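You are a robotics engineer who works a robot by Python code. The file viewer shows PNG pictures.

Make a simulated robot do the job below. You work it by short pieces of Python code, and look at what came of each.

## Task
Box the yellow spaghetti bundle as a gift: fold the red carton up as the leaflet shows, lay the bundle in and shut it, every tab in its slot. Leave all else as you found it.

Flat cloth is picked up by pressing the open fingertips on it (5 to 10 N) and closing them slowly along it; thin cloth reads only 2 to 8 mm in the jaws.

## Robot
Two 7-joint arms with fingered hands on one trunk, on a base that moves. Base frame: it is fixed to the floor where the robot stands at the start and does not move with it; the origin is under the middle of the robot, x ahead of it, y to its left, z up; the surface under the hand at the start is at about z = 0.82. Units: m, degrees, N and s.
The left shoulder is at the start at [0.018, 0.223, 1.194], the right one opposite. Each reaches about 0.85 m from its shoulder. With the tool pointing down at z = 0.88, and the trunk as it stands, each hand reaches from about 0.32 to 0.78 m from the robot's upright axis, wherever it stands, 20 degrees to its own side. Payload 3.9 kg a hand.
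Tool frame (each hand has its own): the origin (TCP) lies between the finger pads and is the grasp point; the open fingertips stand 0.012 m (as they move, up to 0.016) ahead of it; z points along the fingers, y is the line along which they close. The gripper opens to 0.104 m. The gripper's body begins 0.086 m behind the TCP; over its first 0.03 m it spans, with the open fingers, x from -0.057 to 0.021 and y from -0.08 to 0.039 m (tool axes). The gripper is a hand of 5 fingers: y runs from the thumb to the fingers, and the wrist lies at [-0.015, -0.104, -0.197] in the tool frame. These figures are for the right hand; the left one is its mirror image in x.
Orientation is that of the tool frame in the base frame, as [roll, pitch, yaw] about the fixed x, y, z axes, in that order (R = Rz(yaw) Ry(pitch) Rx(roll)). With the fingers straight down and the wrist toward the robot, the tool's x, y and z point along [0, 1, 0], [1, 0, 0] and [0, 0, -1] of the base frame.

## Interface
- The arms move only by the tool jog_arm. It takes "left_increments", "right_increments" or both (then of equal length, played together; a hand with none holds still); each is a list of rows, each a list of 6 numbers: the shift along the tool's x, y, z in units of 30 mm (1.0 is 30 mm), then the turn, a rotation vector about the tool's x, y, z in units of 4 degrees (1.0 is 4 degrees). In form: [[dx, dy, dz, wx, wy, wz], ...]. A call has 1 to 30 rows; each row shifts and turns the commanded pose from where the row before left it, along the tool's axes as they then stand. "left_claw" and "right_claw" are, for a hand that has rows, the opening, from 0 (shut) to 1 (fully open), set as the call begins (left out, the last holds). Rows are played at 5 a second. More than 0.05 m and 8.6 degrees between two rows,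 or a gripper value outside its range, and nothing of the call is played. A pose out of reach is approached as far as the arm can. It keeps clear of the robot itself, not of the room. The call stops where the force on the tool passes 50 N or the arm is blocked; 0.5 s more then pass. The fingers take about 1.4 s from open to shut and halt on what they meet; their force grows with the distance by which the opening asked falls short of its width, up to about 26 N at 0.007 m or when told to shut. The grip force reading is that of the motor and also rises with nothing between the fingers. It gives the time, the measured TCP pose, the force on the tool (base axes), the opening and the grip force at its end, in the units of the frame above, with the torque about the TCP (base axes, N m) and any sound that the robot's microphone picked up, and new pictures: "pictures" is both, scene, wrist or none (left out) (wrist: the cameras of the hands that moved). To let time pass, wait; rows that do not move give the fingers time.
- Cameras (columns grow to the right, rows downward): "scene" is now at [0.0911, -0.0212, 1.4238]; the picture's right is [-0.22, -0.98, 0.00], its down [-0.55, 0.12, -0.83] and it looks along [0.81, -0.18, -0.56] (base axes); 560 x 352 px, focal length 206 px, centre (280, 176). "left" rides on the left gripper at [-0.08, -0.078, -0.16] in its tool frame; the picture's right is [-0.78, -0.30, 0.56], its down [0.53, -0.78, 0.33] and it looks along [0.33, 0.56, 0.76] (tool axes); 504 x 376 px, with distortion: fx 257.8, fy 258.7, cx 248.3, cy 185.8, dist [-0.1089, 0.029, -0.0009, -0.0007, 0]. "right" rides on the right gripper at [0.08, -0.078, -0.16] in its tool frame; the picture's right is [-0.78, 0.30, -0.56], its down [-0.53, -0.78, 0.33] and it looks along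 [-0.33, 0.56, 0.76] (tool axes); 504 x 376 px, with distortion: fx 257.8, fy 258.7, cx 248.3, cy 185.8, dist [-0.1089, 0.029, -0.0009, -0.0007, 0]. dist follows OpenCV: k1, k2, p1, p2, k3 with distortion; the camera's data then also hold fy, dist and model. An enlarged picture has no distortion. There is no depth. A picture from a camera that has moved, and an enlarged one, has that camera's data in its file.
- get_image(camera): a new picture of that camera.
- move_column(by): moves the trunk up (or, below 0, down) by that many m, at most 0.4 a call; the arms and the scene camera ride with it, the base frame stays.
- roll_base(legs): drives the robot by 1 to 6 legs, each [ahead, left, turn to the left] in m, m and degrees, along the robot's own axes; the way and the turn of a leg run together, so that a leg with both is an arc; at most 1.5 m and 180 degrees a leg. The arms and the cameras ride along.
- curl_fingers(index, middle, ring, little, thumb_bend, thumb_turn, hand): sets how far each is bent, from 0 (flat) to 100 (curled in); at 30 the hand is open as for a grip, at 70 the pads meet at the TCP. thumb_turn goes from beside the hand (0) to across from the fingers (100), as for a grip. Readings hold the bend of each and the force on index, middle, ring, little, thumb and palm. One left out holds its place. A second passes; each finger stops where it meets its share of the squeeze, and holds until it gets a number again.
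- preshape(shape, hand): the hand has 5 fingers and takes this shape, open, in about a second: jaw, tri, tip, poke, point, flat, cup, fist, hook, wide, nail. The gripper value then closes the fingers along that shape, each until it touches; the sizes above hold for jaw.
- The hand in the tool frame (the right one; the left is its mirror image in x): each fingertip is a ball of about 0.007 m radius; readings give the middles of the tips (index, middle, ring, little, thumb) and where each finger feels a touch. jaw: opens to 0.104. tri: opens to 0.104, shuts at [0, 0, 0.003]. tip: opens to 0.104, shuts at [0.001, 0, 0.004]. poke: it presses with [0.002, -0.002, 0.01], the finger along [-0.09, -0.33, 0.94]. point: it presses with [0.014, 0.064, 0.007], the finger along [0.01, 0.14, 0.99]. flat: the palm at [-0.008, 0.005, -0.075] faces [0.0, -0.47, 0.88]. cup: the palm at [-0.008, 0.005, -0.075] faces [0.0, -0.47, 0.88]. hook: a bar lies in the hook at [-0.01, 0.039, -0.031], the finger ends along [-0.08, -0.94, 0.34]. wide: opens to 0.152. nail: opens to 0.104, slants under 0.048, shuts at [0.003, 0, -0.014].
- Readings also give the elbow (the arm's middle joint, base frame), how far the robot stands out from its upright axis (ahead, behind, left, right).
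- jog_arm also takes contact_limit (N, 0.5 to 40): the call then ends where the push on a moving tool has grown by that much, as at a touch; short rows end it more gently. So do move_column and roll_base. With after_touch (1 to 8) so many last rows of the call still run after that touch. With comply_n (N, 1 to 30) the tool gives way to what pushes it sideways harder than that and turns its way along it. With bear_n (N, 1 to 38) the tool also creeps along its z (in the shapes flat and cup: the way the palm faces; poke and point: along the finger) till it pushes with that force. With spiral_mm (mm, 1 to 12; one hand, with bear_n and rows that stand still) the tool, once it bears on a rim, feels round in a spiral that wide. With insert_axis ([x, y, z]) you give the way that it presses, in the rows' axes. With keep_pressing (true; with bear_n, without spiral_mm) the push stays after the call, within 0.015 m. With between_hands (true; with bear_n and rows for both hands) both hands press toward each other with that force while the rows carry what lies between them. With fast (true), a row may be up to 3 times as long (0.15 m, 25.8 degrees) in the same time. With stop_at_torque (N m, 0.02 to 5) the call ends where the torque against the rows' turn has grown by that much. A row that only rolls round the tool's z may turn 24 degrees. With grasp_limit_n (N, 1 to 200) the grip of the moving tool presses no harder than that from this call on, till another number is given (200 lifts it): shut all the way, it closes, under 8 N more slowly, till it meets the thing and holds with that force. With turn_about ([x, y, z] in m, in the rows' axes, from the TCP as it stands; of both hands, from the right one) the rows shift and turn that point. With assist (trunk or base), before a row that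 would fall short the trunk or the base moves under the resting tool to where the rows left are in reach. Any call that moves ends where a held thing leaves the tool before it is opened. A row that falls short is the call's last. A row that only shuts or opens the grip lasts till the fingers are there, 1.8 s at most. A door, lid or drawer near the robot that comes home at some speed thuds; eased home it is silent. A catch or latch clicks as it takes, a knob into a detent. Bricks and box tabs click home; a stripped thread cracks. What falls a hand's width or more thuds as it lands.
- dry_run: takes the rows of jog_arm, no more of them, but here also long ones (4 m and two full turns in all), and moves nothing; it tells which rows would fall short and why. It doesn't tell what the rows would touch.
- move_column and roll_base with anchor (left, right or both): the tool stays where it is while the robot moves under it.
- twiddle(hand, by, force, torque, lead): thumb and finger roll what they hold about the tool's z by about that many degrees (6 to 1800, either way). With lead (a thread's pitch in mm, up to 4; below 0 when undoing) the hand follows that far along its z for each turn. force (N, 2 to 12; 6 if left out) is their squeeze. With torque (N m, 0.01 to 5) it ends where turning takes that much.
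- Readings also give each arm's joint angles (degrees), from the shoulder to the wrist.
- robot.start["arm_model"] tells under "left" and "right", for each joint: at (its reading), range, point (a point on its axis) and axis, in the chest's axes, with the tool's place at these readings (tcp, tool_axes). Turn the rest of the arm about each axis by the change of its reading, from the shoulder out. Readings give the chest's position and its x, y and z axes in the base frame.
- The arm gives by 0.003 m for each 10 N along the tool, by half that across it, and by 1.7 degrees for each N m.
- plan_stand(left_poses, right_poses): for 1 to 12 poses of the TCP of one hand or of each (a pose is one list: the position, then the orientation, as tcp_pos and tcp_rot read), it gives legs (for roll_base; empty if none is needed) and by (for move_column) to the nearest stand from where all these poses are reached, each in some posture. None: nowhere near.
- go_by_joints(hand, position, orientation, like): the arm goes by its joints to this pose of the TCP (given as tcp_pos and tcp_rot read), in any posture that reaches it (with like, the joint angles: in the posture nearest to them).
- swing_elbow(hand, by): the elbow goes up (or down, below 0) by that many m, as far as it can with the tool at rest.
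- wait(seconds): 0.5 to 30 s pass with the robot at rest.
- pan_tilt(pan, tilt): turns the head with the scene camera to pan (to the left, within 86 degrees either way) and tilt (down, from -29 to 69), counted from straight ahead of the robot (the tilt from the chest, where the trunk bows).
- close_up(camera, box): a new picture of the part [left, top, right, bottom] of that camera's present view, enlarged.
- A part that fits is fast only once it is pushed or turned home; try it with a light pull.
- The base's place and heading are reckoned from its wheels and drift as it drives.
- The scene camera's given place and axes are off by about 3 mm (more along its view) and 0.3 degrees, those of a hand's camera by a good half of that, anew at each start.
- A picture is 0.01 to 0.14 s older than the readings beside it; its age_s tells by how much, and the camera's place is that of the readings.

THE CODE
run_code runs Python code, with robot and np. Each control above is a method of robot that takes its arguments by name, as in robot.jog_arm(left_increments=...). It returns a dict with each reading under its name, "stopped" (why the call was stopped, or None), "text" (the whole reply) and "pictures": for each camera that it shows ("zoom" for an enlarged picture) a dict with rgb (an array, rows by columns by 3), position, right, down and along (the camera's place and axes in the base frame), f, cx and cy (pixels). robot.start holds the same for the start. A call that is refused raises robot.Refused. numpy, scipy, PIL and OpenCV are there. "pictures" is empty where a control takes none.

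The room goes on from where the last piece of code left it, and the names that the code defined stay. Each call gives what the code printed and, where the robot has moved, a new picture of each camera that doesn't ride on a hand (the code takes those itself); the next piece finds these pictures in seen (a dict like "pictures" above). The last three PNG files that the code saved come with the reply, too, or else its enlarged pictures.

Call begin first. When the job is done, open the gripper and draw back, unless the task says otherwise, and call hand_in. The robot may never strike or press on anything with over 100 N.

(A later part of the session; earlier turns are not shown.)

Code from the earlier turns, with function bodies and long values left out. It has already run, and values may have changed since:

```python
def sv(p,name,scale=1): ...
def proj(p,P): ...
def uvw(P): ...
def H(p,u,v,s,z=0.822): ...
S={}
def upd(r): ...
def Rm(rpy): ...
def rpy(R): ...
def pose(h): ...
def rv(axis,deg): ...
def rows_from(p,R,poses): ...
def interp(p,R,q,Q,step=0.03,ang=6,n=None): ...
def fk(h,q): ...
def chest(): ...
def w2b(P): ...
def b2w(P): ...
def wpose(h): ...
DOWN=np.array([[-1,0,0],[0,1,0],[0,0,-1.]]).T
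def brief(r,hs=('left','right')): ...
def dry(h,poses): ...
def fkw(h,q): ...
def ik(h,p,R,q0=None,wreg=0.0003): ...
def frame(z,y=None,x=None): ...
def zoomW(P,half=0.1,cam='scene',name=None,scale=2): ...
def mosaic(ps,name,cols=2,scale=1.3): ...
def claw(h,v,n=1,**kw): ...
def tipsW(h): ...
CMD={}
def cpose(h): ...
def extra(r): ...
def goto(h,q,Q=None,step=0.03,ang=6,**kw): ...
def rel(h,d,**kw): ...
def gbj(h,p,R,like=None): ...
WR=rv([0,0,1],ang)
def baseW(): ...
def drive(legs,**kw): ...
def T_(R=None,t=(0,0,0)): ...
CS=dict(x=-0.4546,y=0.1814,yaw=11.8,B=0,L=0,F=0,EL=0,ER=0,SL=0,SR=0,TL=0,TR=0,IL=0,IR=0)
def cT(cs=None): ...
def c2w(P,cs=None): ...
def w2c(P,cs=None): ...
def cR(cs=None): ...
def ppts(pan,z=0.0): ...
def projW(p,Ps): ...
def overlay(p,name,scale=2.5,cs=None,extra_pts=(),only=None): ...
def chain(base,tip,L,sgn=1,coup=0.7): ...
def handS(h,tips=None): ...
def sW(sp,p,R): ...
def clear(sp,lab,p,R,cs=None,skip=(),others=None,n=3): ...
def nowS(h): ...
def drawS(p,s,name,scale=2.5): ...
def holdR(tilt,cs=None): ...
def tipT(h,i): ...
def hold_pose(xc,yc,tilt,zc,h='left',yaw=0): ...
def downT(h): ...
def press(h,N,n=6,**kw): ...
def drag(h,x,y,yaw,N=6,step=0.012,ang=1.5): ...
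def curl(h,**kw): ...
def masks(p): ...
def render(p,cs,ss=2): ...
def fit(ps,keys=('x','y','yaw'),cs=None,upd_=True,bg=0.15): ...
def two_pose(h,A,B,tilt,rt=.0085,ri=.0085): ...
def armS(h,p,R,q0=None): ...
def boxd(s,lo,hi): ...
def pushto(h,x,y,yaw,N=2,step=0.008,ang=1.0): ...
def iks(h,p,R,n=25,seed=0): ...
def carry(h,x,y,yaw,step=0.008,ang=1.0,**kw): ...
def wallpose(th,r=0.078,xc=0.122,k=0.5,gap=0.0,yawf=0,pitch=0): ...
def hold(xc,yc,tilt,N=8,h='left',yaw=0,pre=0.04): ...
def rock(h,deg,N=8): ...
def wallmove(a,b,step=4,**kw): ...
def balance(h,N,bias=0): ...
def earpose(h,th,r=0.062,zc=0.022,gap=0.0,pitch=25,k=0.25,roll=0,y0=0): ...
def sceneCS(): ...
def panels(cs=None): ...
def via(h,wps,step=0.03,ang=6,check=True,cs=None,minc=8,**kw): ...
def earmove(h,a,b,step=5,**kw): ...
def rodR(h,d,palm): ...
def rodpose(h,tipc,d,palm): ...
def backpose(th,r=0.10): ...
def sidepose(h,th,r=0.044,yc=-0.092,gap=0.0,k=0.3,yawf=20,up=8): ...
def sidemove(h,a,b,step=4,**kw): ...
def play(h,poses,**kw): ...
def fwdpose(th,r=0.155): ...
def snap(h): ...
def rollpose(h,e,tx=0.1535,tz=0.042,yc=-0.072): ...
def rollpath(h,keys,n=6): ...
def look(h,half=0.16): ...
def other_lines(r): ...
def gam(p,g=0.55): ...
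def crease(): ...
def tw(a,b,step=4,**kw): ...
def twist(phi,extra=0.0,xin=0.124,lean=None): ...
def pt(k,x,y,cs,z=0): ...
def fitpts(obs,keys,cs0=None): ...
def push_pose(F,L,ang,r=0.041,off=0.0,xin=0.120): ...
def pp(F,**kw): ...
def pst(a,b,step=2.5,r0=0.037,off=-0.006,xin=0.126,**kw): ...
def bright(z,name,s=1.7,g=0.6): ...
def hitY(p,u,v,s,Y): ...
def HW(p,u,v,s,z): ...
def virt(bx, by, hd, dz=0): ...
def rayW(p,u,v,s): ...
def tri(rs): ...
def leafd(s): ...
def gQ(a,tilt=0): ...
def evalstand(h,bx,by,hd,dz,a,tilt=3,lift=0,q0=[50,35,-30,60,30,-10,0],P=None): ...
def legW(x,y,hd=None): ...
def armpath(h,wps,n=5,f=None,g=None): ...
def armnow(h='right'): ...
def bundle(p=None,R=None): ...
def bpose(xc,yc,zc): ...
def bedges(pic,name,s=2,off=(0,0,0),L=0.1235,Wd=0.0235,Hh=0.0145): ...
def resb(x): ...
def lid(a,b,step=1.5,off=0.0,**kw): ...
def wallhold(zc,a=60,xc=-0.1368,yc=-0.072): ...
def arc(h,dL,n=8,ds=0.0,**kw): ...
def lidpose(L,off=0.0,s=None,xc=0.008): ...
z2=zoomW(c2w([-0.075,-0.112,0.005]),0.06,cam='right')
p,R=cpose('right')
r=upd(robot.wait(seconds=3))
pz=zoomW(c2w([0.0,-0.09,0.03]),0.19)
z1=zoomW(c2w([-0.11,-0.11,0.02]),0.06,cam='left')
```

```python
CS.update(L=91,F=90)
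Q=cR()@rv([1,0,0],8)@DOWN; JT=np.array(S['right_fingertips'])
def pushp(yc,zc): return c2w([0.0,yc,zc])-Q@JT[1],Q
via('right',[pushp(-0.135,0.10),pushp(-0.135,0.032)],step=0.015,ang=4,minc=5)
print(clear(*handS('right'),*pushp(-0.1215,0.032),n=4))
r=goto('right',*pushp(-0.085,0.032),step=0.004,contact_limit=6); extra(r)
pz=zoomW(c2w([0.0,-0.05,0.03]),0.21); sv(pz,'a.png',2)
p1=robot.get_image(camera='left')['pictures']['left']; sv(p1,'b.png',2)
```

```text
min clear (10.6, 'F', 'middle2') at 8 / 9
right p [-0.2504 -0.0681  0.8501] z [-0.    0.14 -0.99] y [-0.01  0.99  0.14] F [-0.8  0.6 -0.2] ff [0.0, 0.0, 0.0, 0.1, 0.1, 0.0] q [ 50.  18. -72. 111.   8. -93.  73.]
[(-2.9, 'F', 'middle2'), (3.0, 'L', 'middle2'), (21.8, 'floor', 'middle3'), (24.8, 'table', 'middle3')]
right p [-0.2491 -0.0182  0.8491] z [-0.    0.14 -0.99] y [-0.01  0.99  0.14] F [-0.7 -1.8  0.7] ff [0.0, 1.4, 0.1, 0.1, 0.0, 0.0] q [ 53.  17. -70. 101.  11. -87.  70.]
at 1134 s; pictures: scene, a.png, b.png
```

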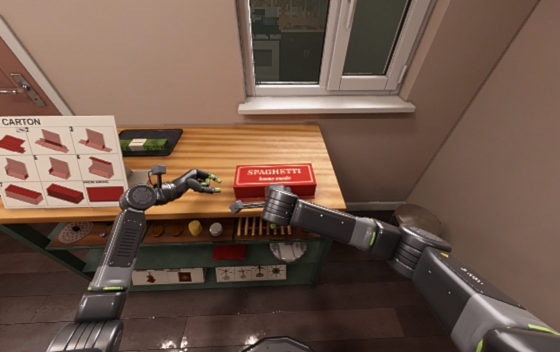

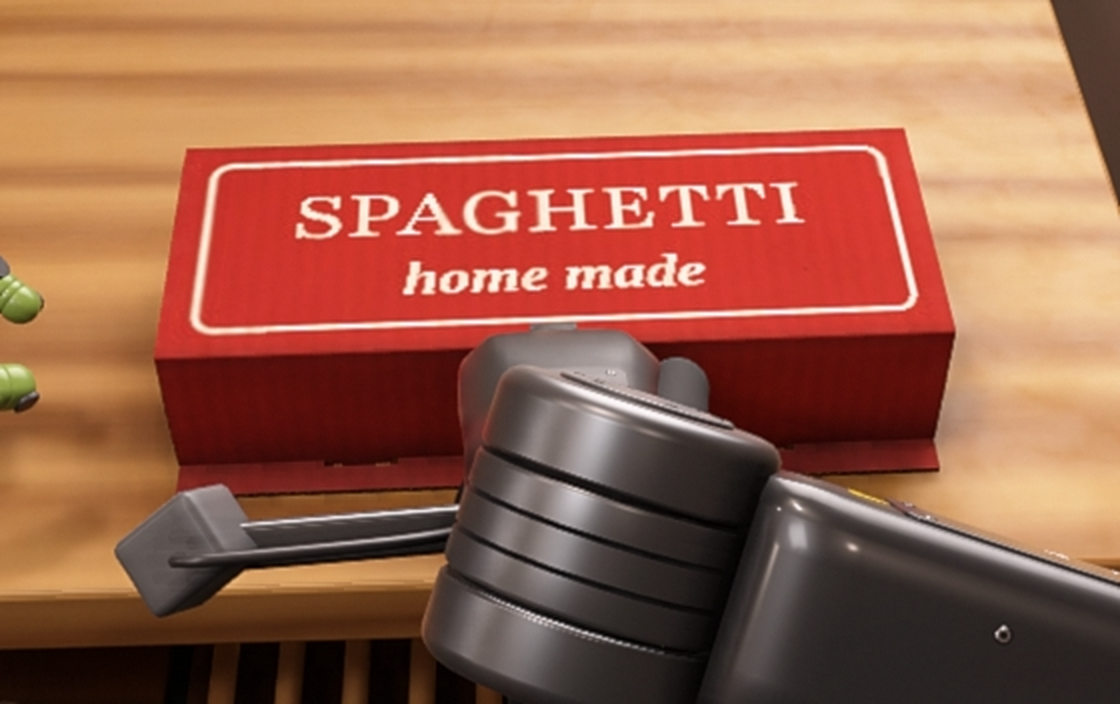

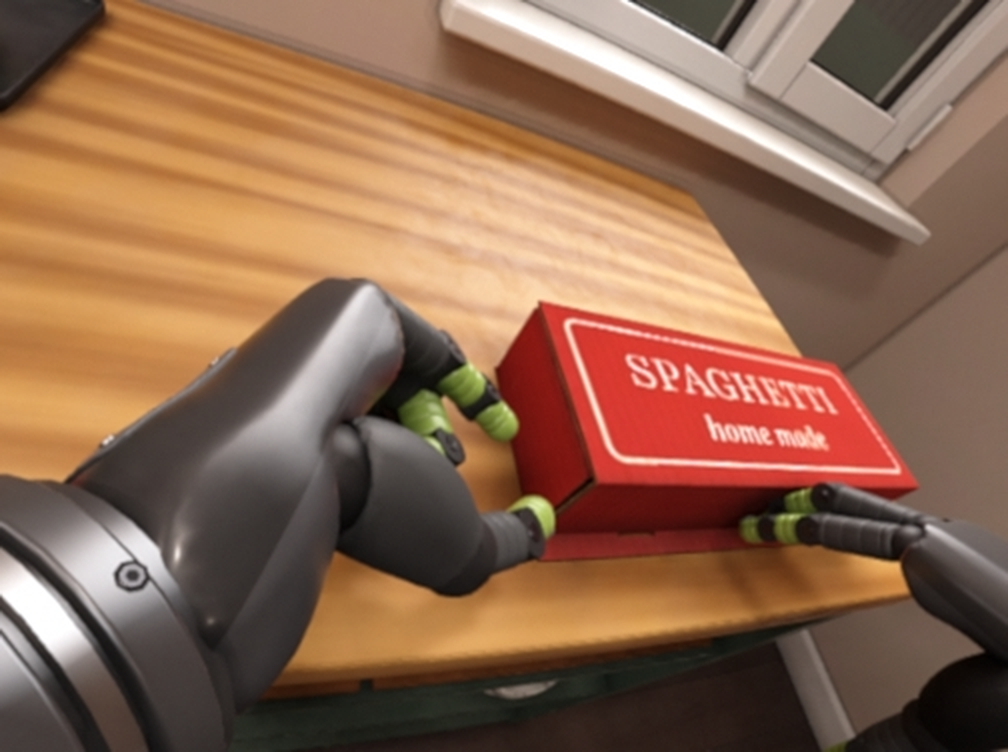

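```python
r=goto('right',*pushp(-0.040,0.034),step=0.004,contact_limit=6); extra(r)
r=goto('right',*pushp(-0.062,0.040),step=0.006); extra(r)
CS.update(y=CS['y']+0.084)
p,R=cpose('right')
via('right',[(p+[0.02,-0.02,0.06],R),(p+[0.24,0.0,0.12],cR()@DOWN)],step=0.025,minc=5)
pz=zoomW(c2w([0.0,-0.07,0.03]),0.19); sv(pz,'a.png',2)
z1=zoomW(c2w([-0.12,-0.08,0.03]),0.09,cam='left'); z2=zoomW(c2w([0.11,-0.08,0.03]),0.10,cam='right')
bright(z1,'b.png',2,0.7); bright(z2,'c.png',2,0.7)
```

```text
right p [-0.2513  0.0263  0.8511] z [-0.    0.14 -0.99] y [-0.01  0.99  0.14] F [ 0.3 -2.1  0.2] ff [0.0, 1.4, 0.0, 0.1, 0.1, 0.0] q [ 56.  15. -69.  92.  14. -81.  67.]
right p [-0.2502  0.0036  0.8559] z [-0.    0.14 -0.99] y [-0.01  0.99  0.14] F [-0.3  0.5  0.4] ff [0.0, 0.1, 0.0, 0.1, 0.0, 0.0] q [ 55.  16. -70.  97.  13. -84.  68.]
min clear (30.2, 'F', 'middle3') at 0 / 13
right p [-0.0108  0.0042  0.9773] z [-0.01  0.   -1.  ] y [-0.02  1.    0.  ] F [ 0.1  0.4 -1.2] ff [0.1, 0.0, 0.0, 0.0, 0.0, 0.0] q [ 61.  50. -49. 109.  48. -85.  45.]
at 1141 s; pictures: scene, a.png, b.png, c.png
```

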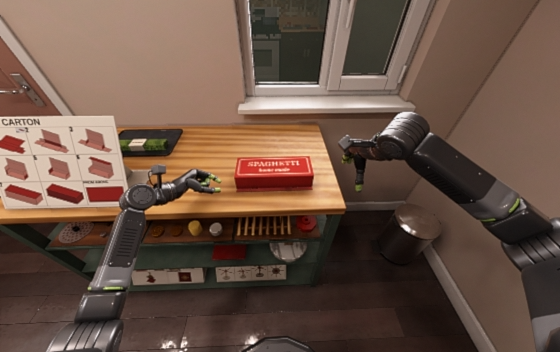

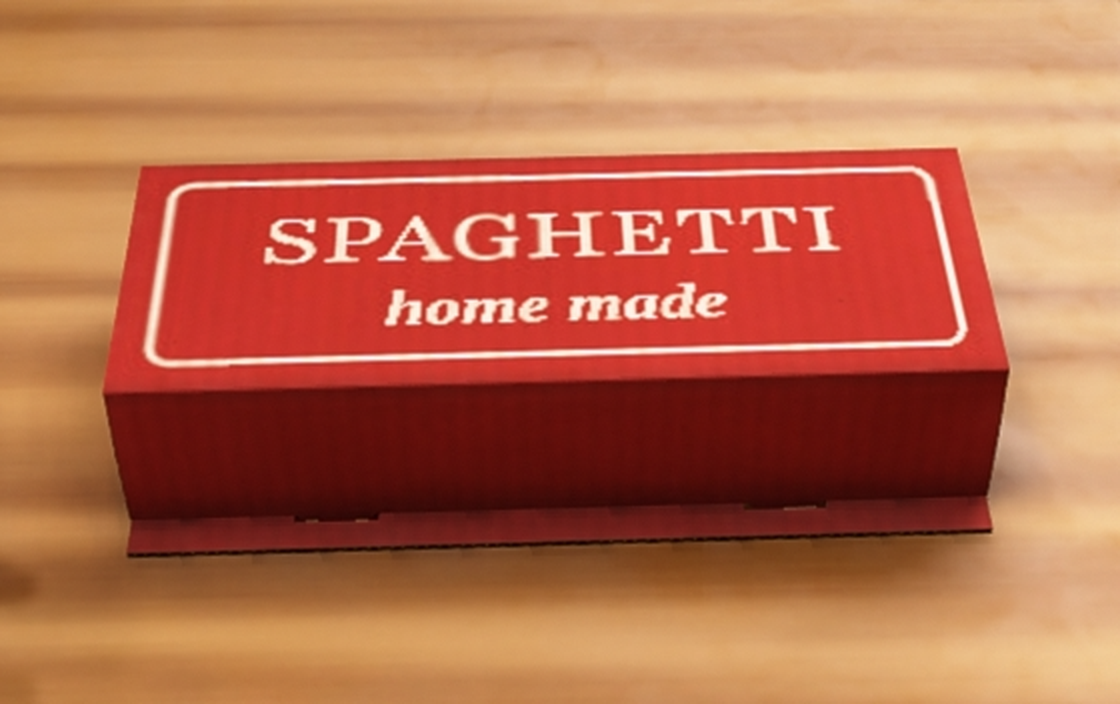

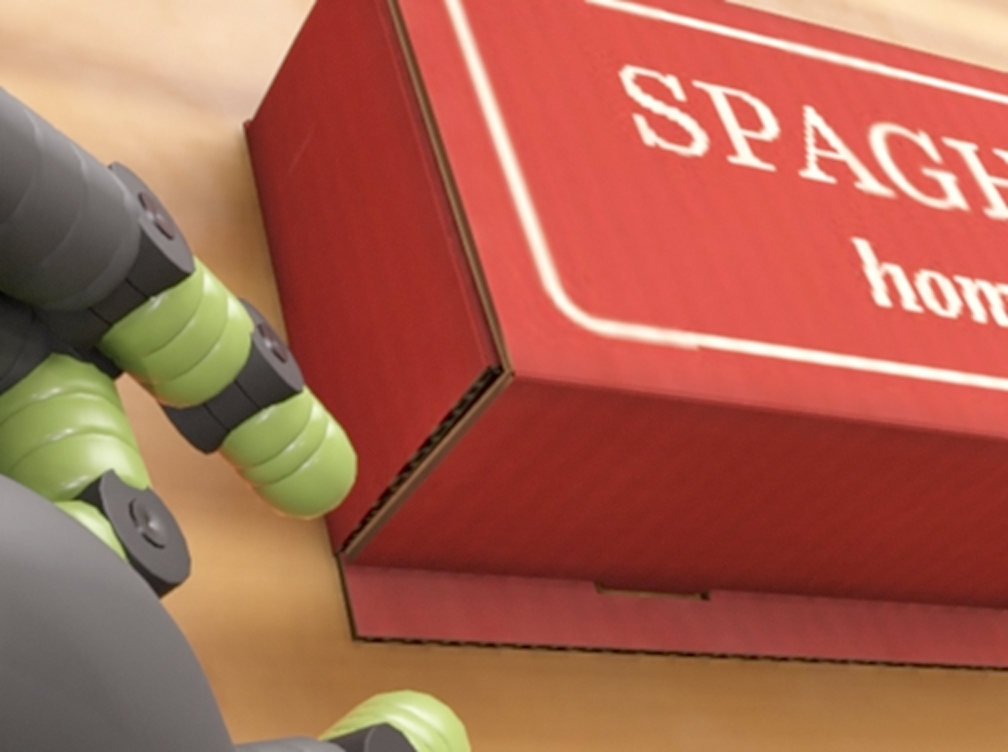

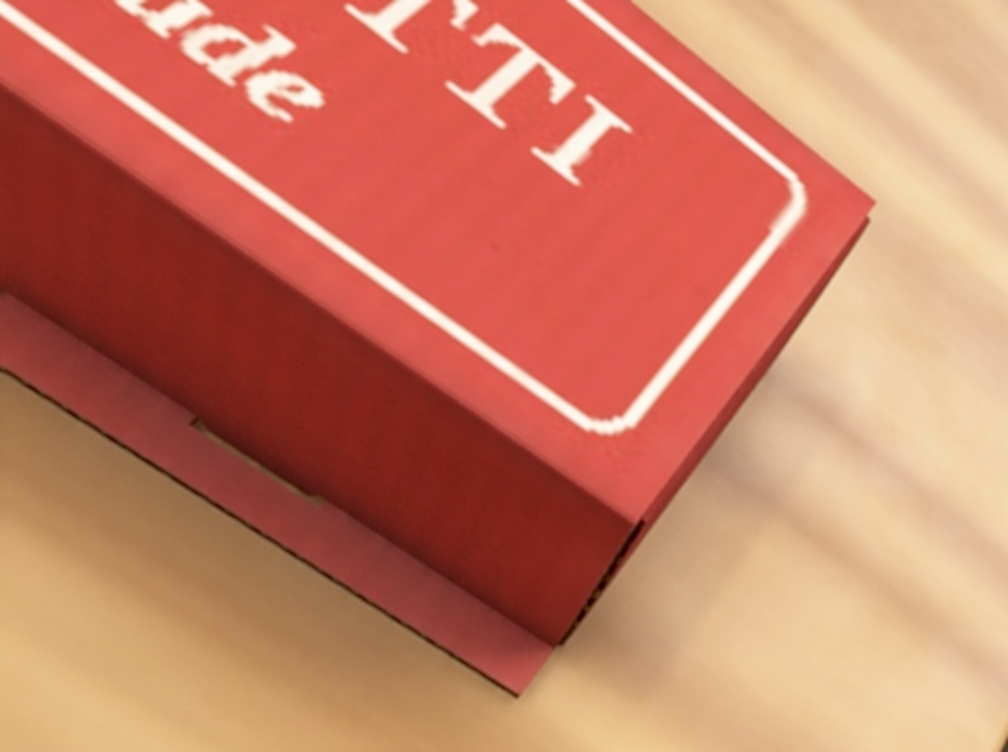

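```python
p,R=cpose('left')
via('left',[(p+[-0.02,-0.03,0.09],R)],step=0.02,minc=5)
r=upd(robot.preshape(shape='jaw',hand='left')); r=claw('left',1.0,3); r=claw('right',1.0,2)
r=upd(robot.move_column(by=0.07)); CMD.clear(); extra(r)
r=drive([[-0.14,0,0]]); brief(r); extra(r)
r=upd(robot.wait(seconds=8)); extra(r); print(S['left_finger_gap'],S['right_finger_gap'])
r=upd(robot.pan_tilt(pan=12,tilt=38))
pz=zoomW(c2w([0.0,-0.07,0.03]),0.19); sv(pz,'a.png',2)
z=zoomW([-0.80,0.35,0.88],0.35); sv(z,'b.png',2)
```

```text
min clear (60.4, 'F', 'index3') at 0 / 5
left p [-0.4505  0.0212  0.9862] z [ 0.86  0.11 -0.5 ] y [-0.13  0.99 -0.02] F [ 0.2 -0.6 -0.1] ff [0.0, 0.0, 0.0, 0.0, 0.0, 0.0] q [ 26.  28.  -0. 100.  67. -67.  39.]
None base (array([-0.2497, -0.6615,  0.    ]), np.float64(0.3396431824465509))
left p [-0.448  -0.1193  1.0558] z [ 0.86  0.1  -0.5 ] y [-0.13  0.99 -0.02] F [ 0.1 -0.3  0.2] ff [0.0, 0.0, 0.0, 0.1, 0.0, 0.1] q [ 26.  33.  -6.  98.  70. -62.  41.]
right p [-0.0085 -0.1365  1.0462] z [-0.01 -0.   -1.  ] y [-0.02  1.   -0.  ] F [0.6 0.8 0.2] ff [0.0, 0.1, 0.1, 0.0, 0.0, 0.1] q [ 51.  42. -37. 106.  42. -91.  38.]
0.1032 0.101
at 1158 s; pictures: scene, a.png, b.png
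```

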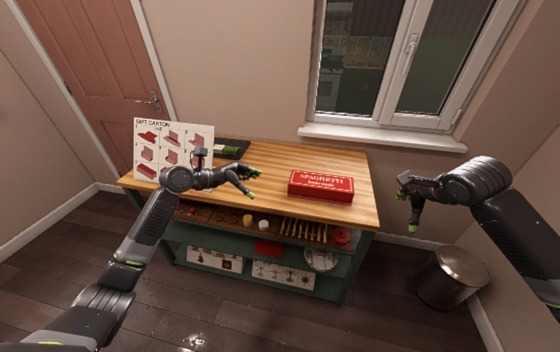

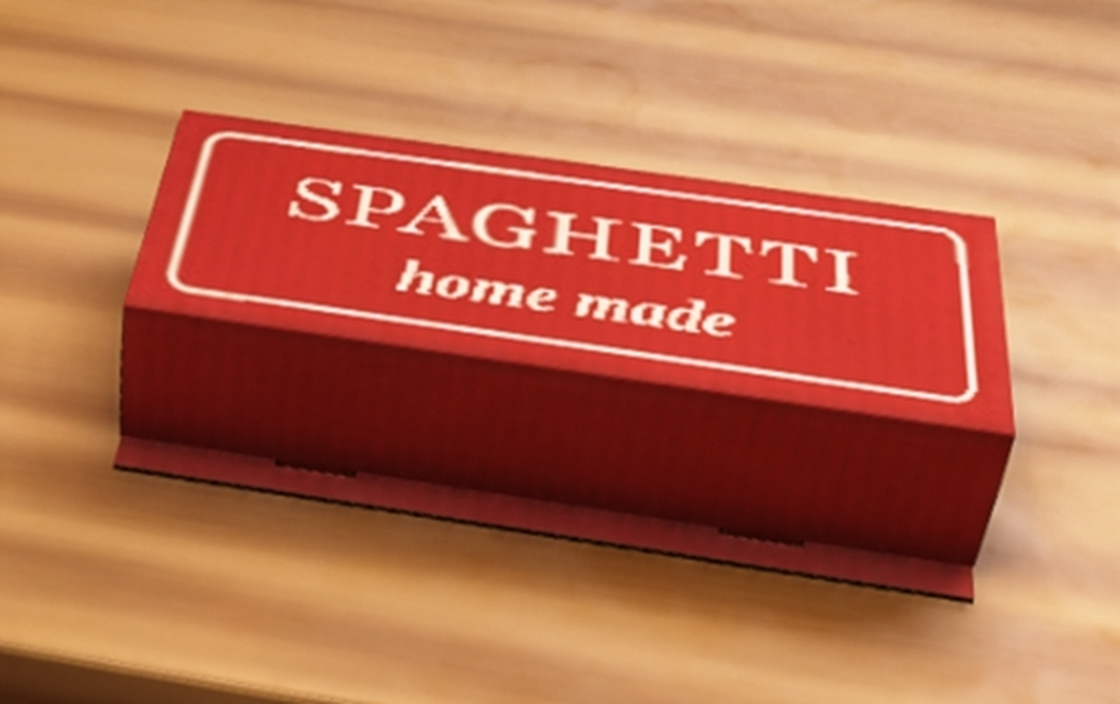

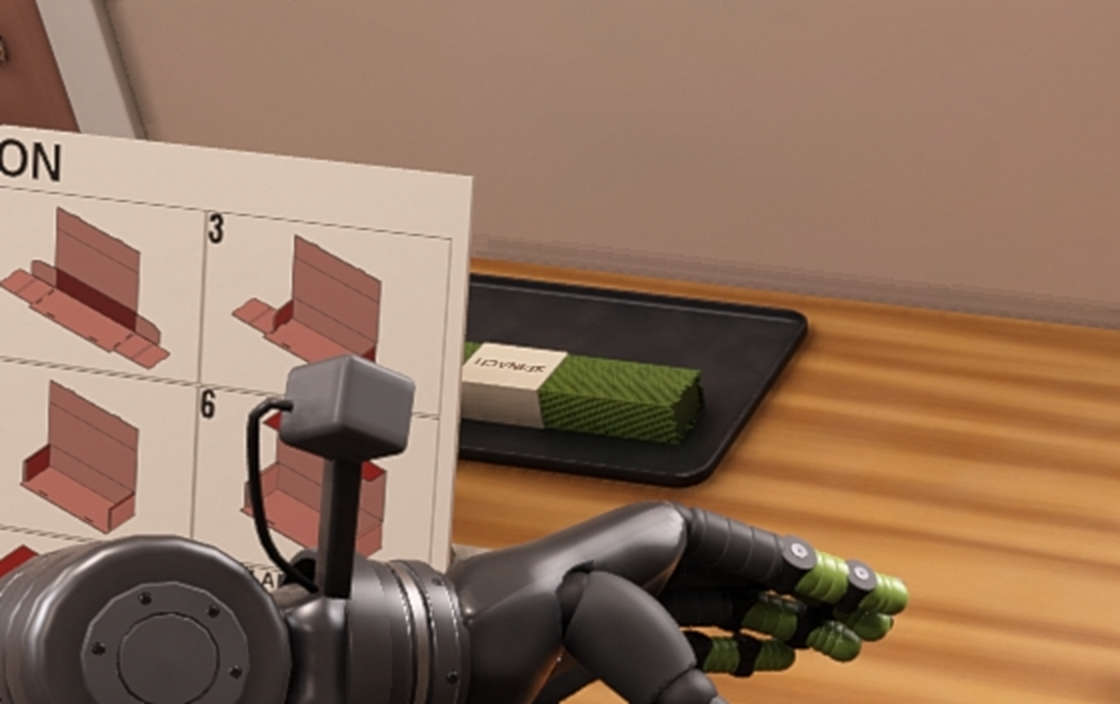

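Request:
hand_in()

```text
Handed in.
```

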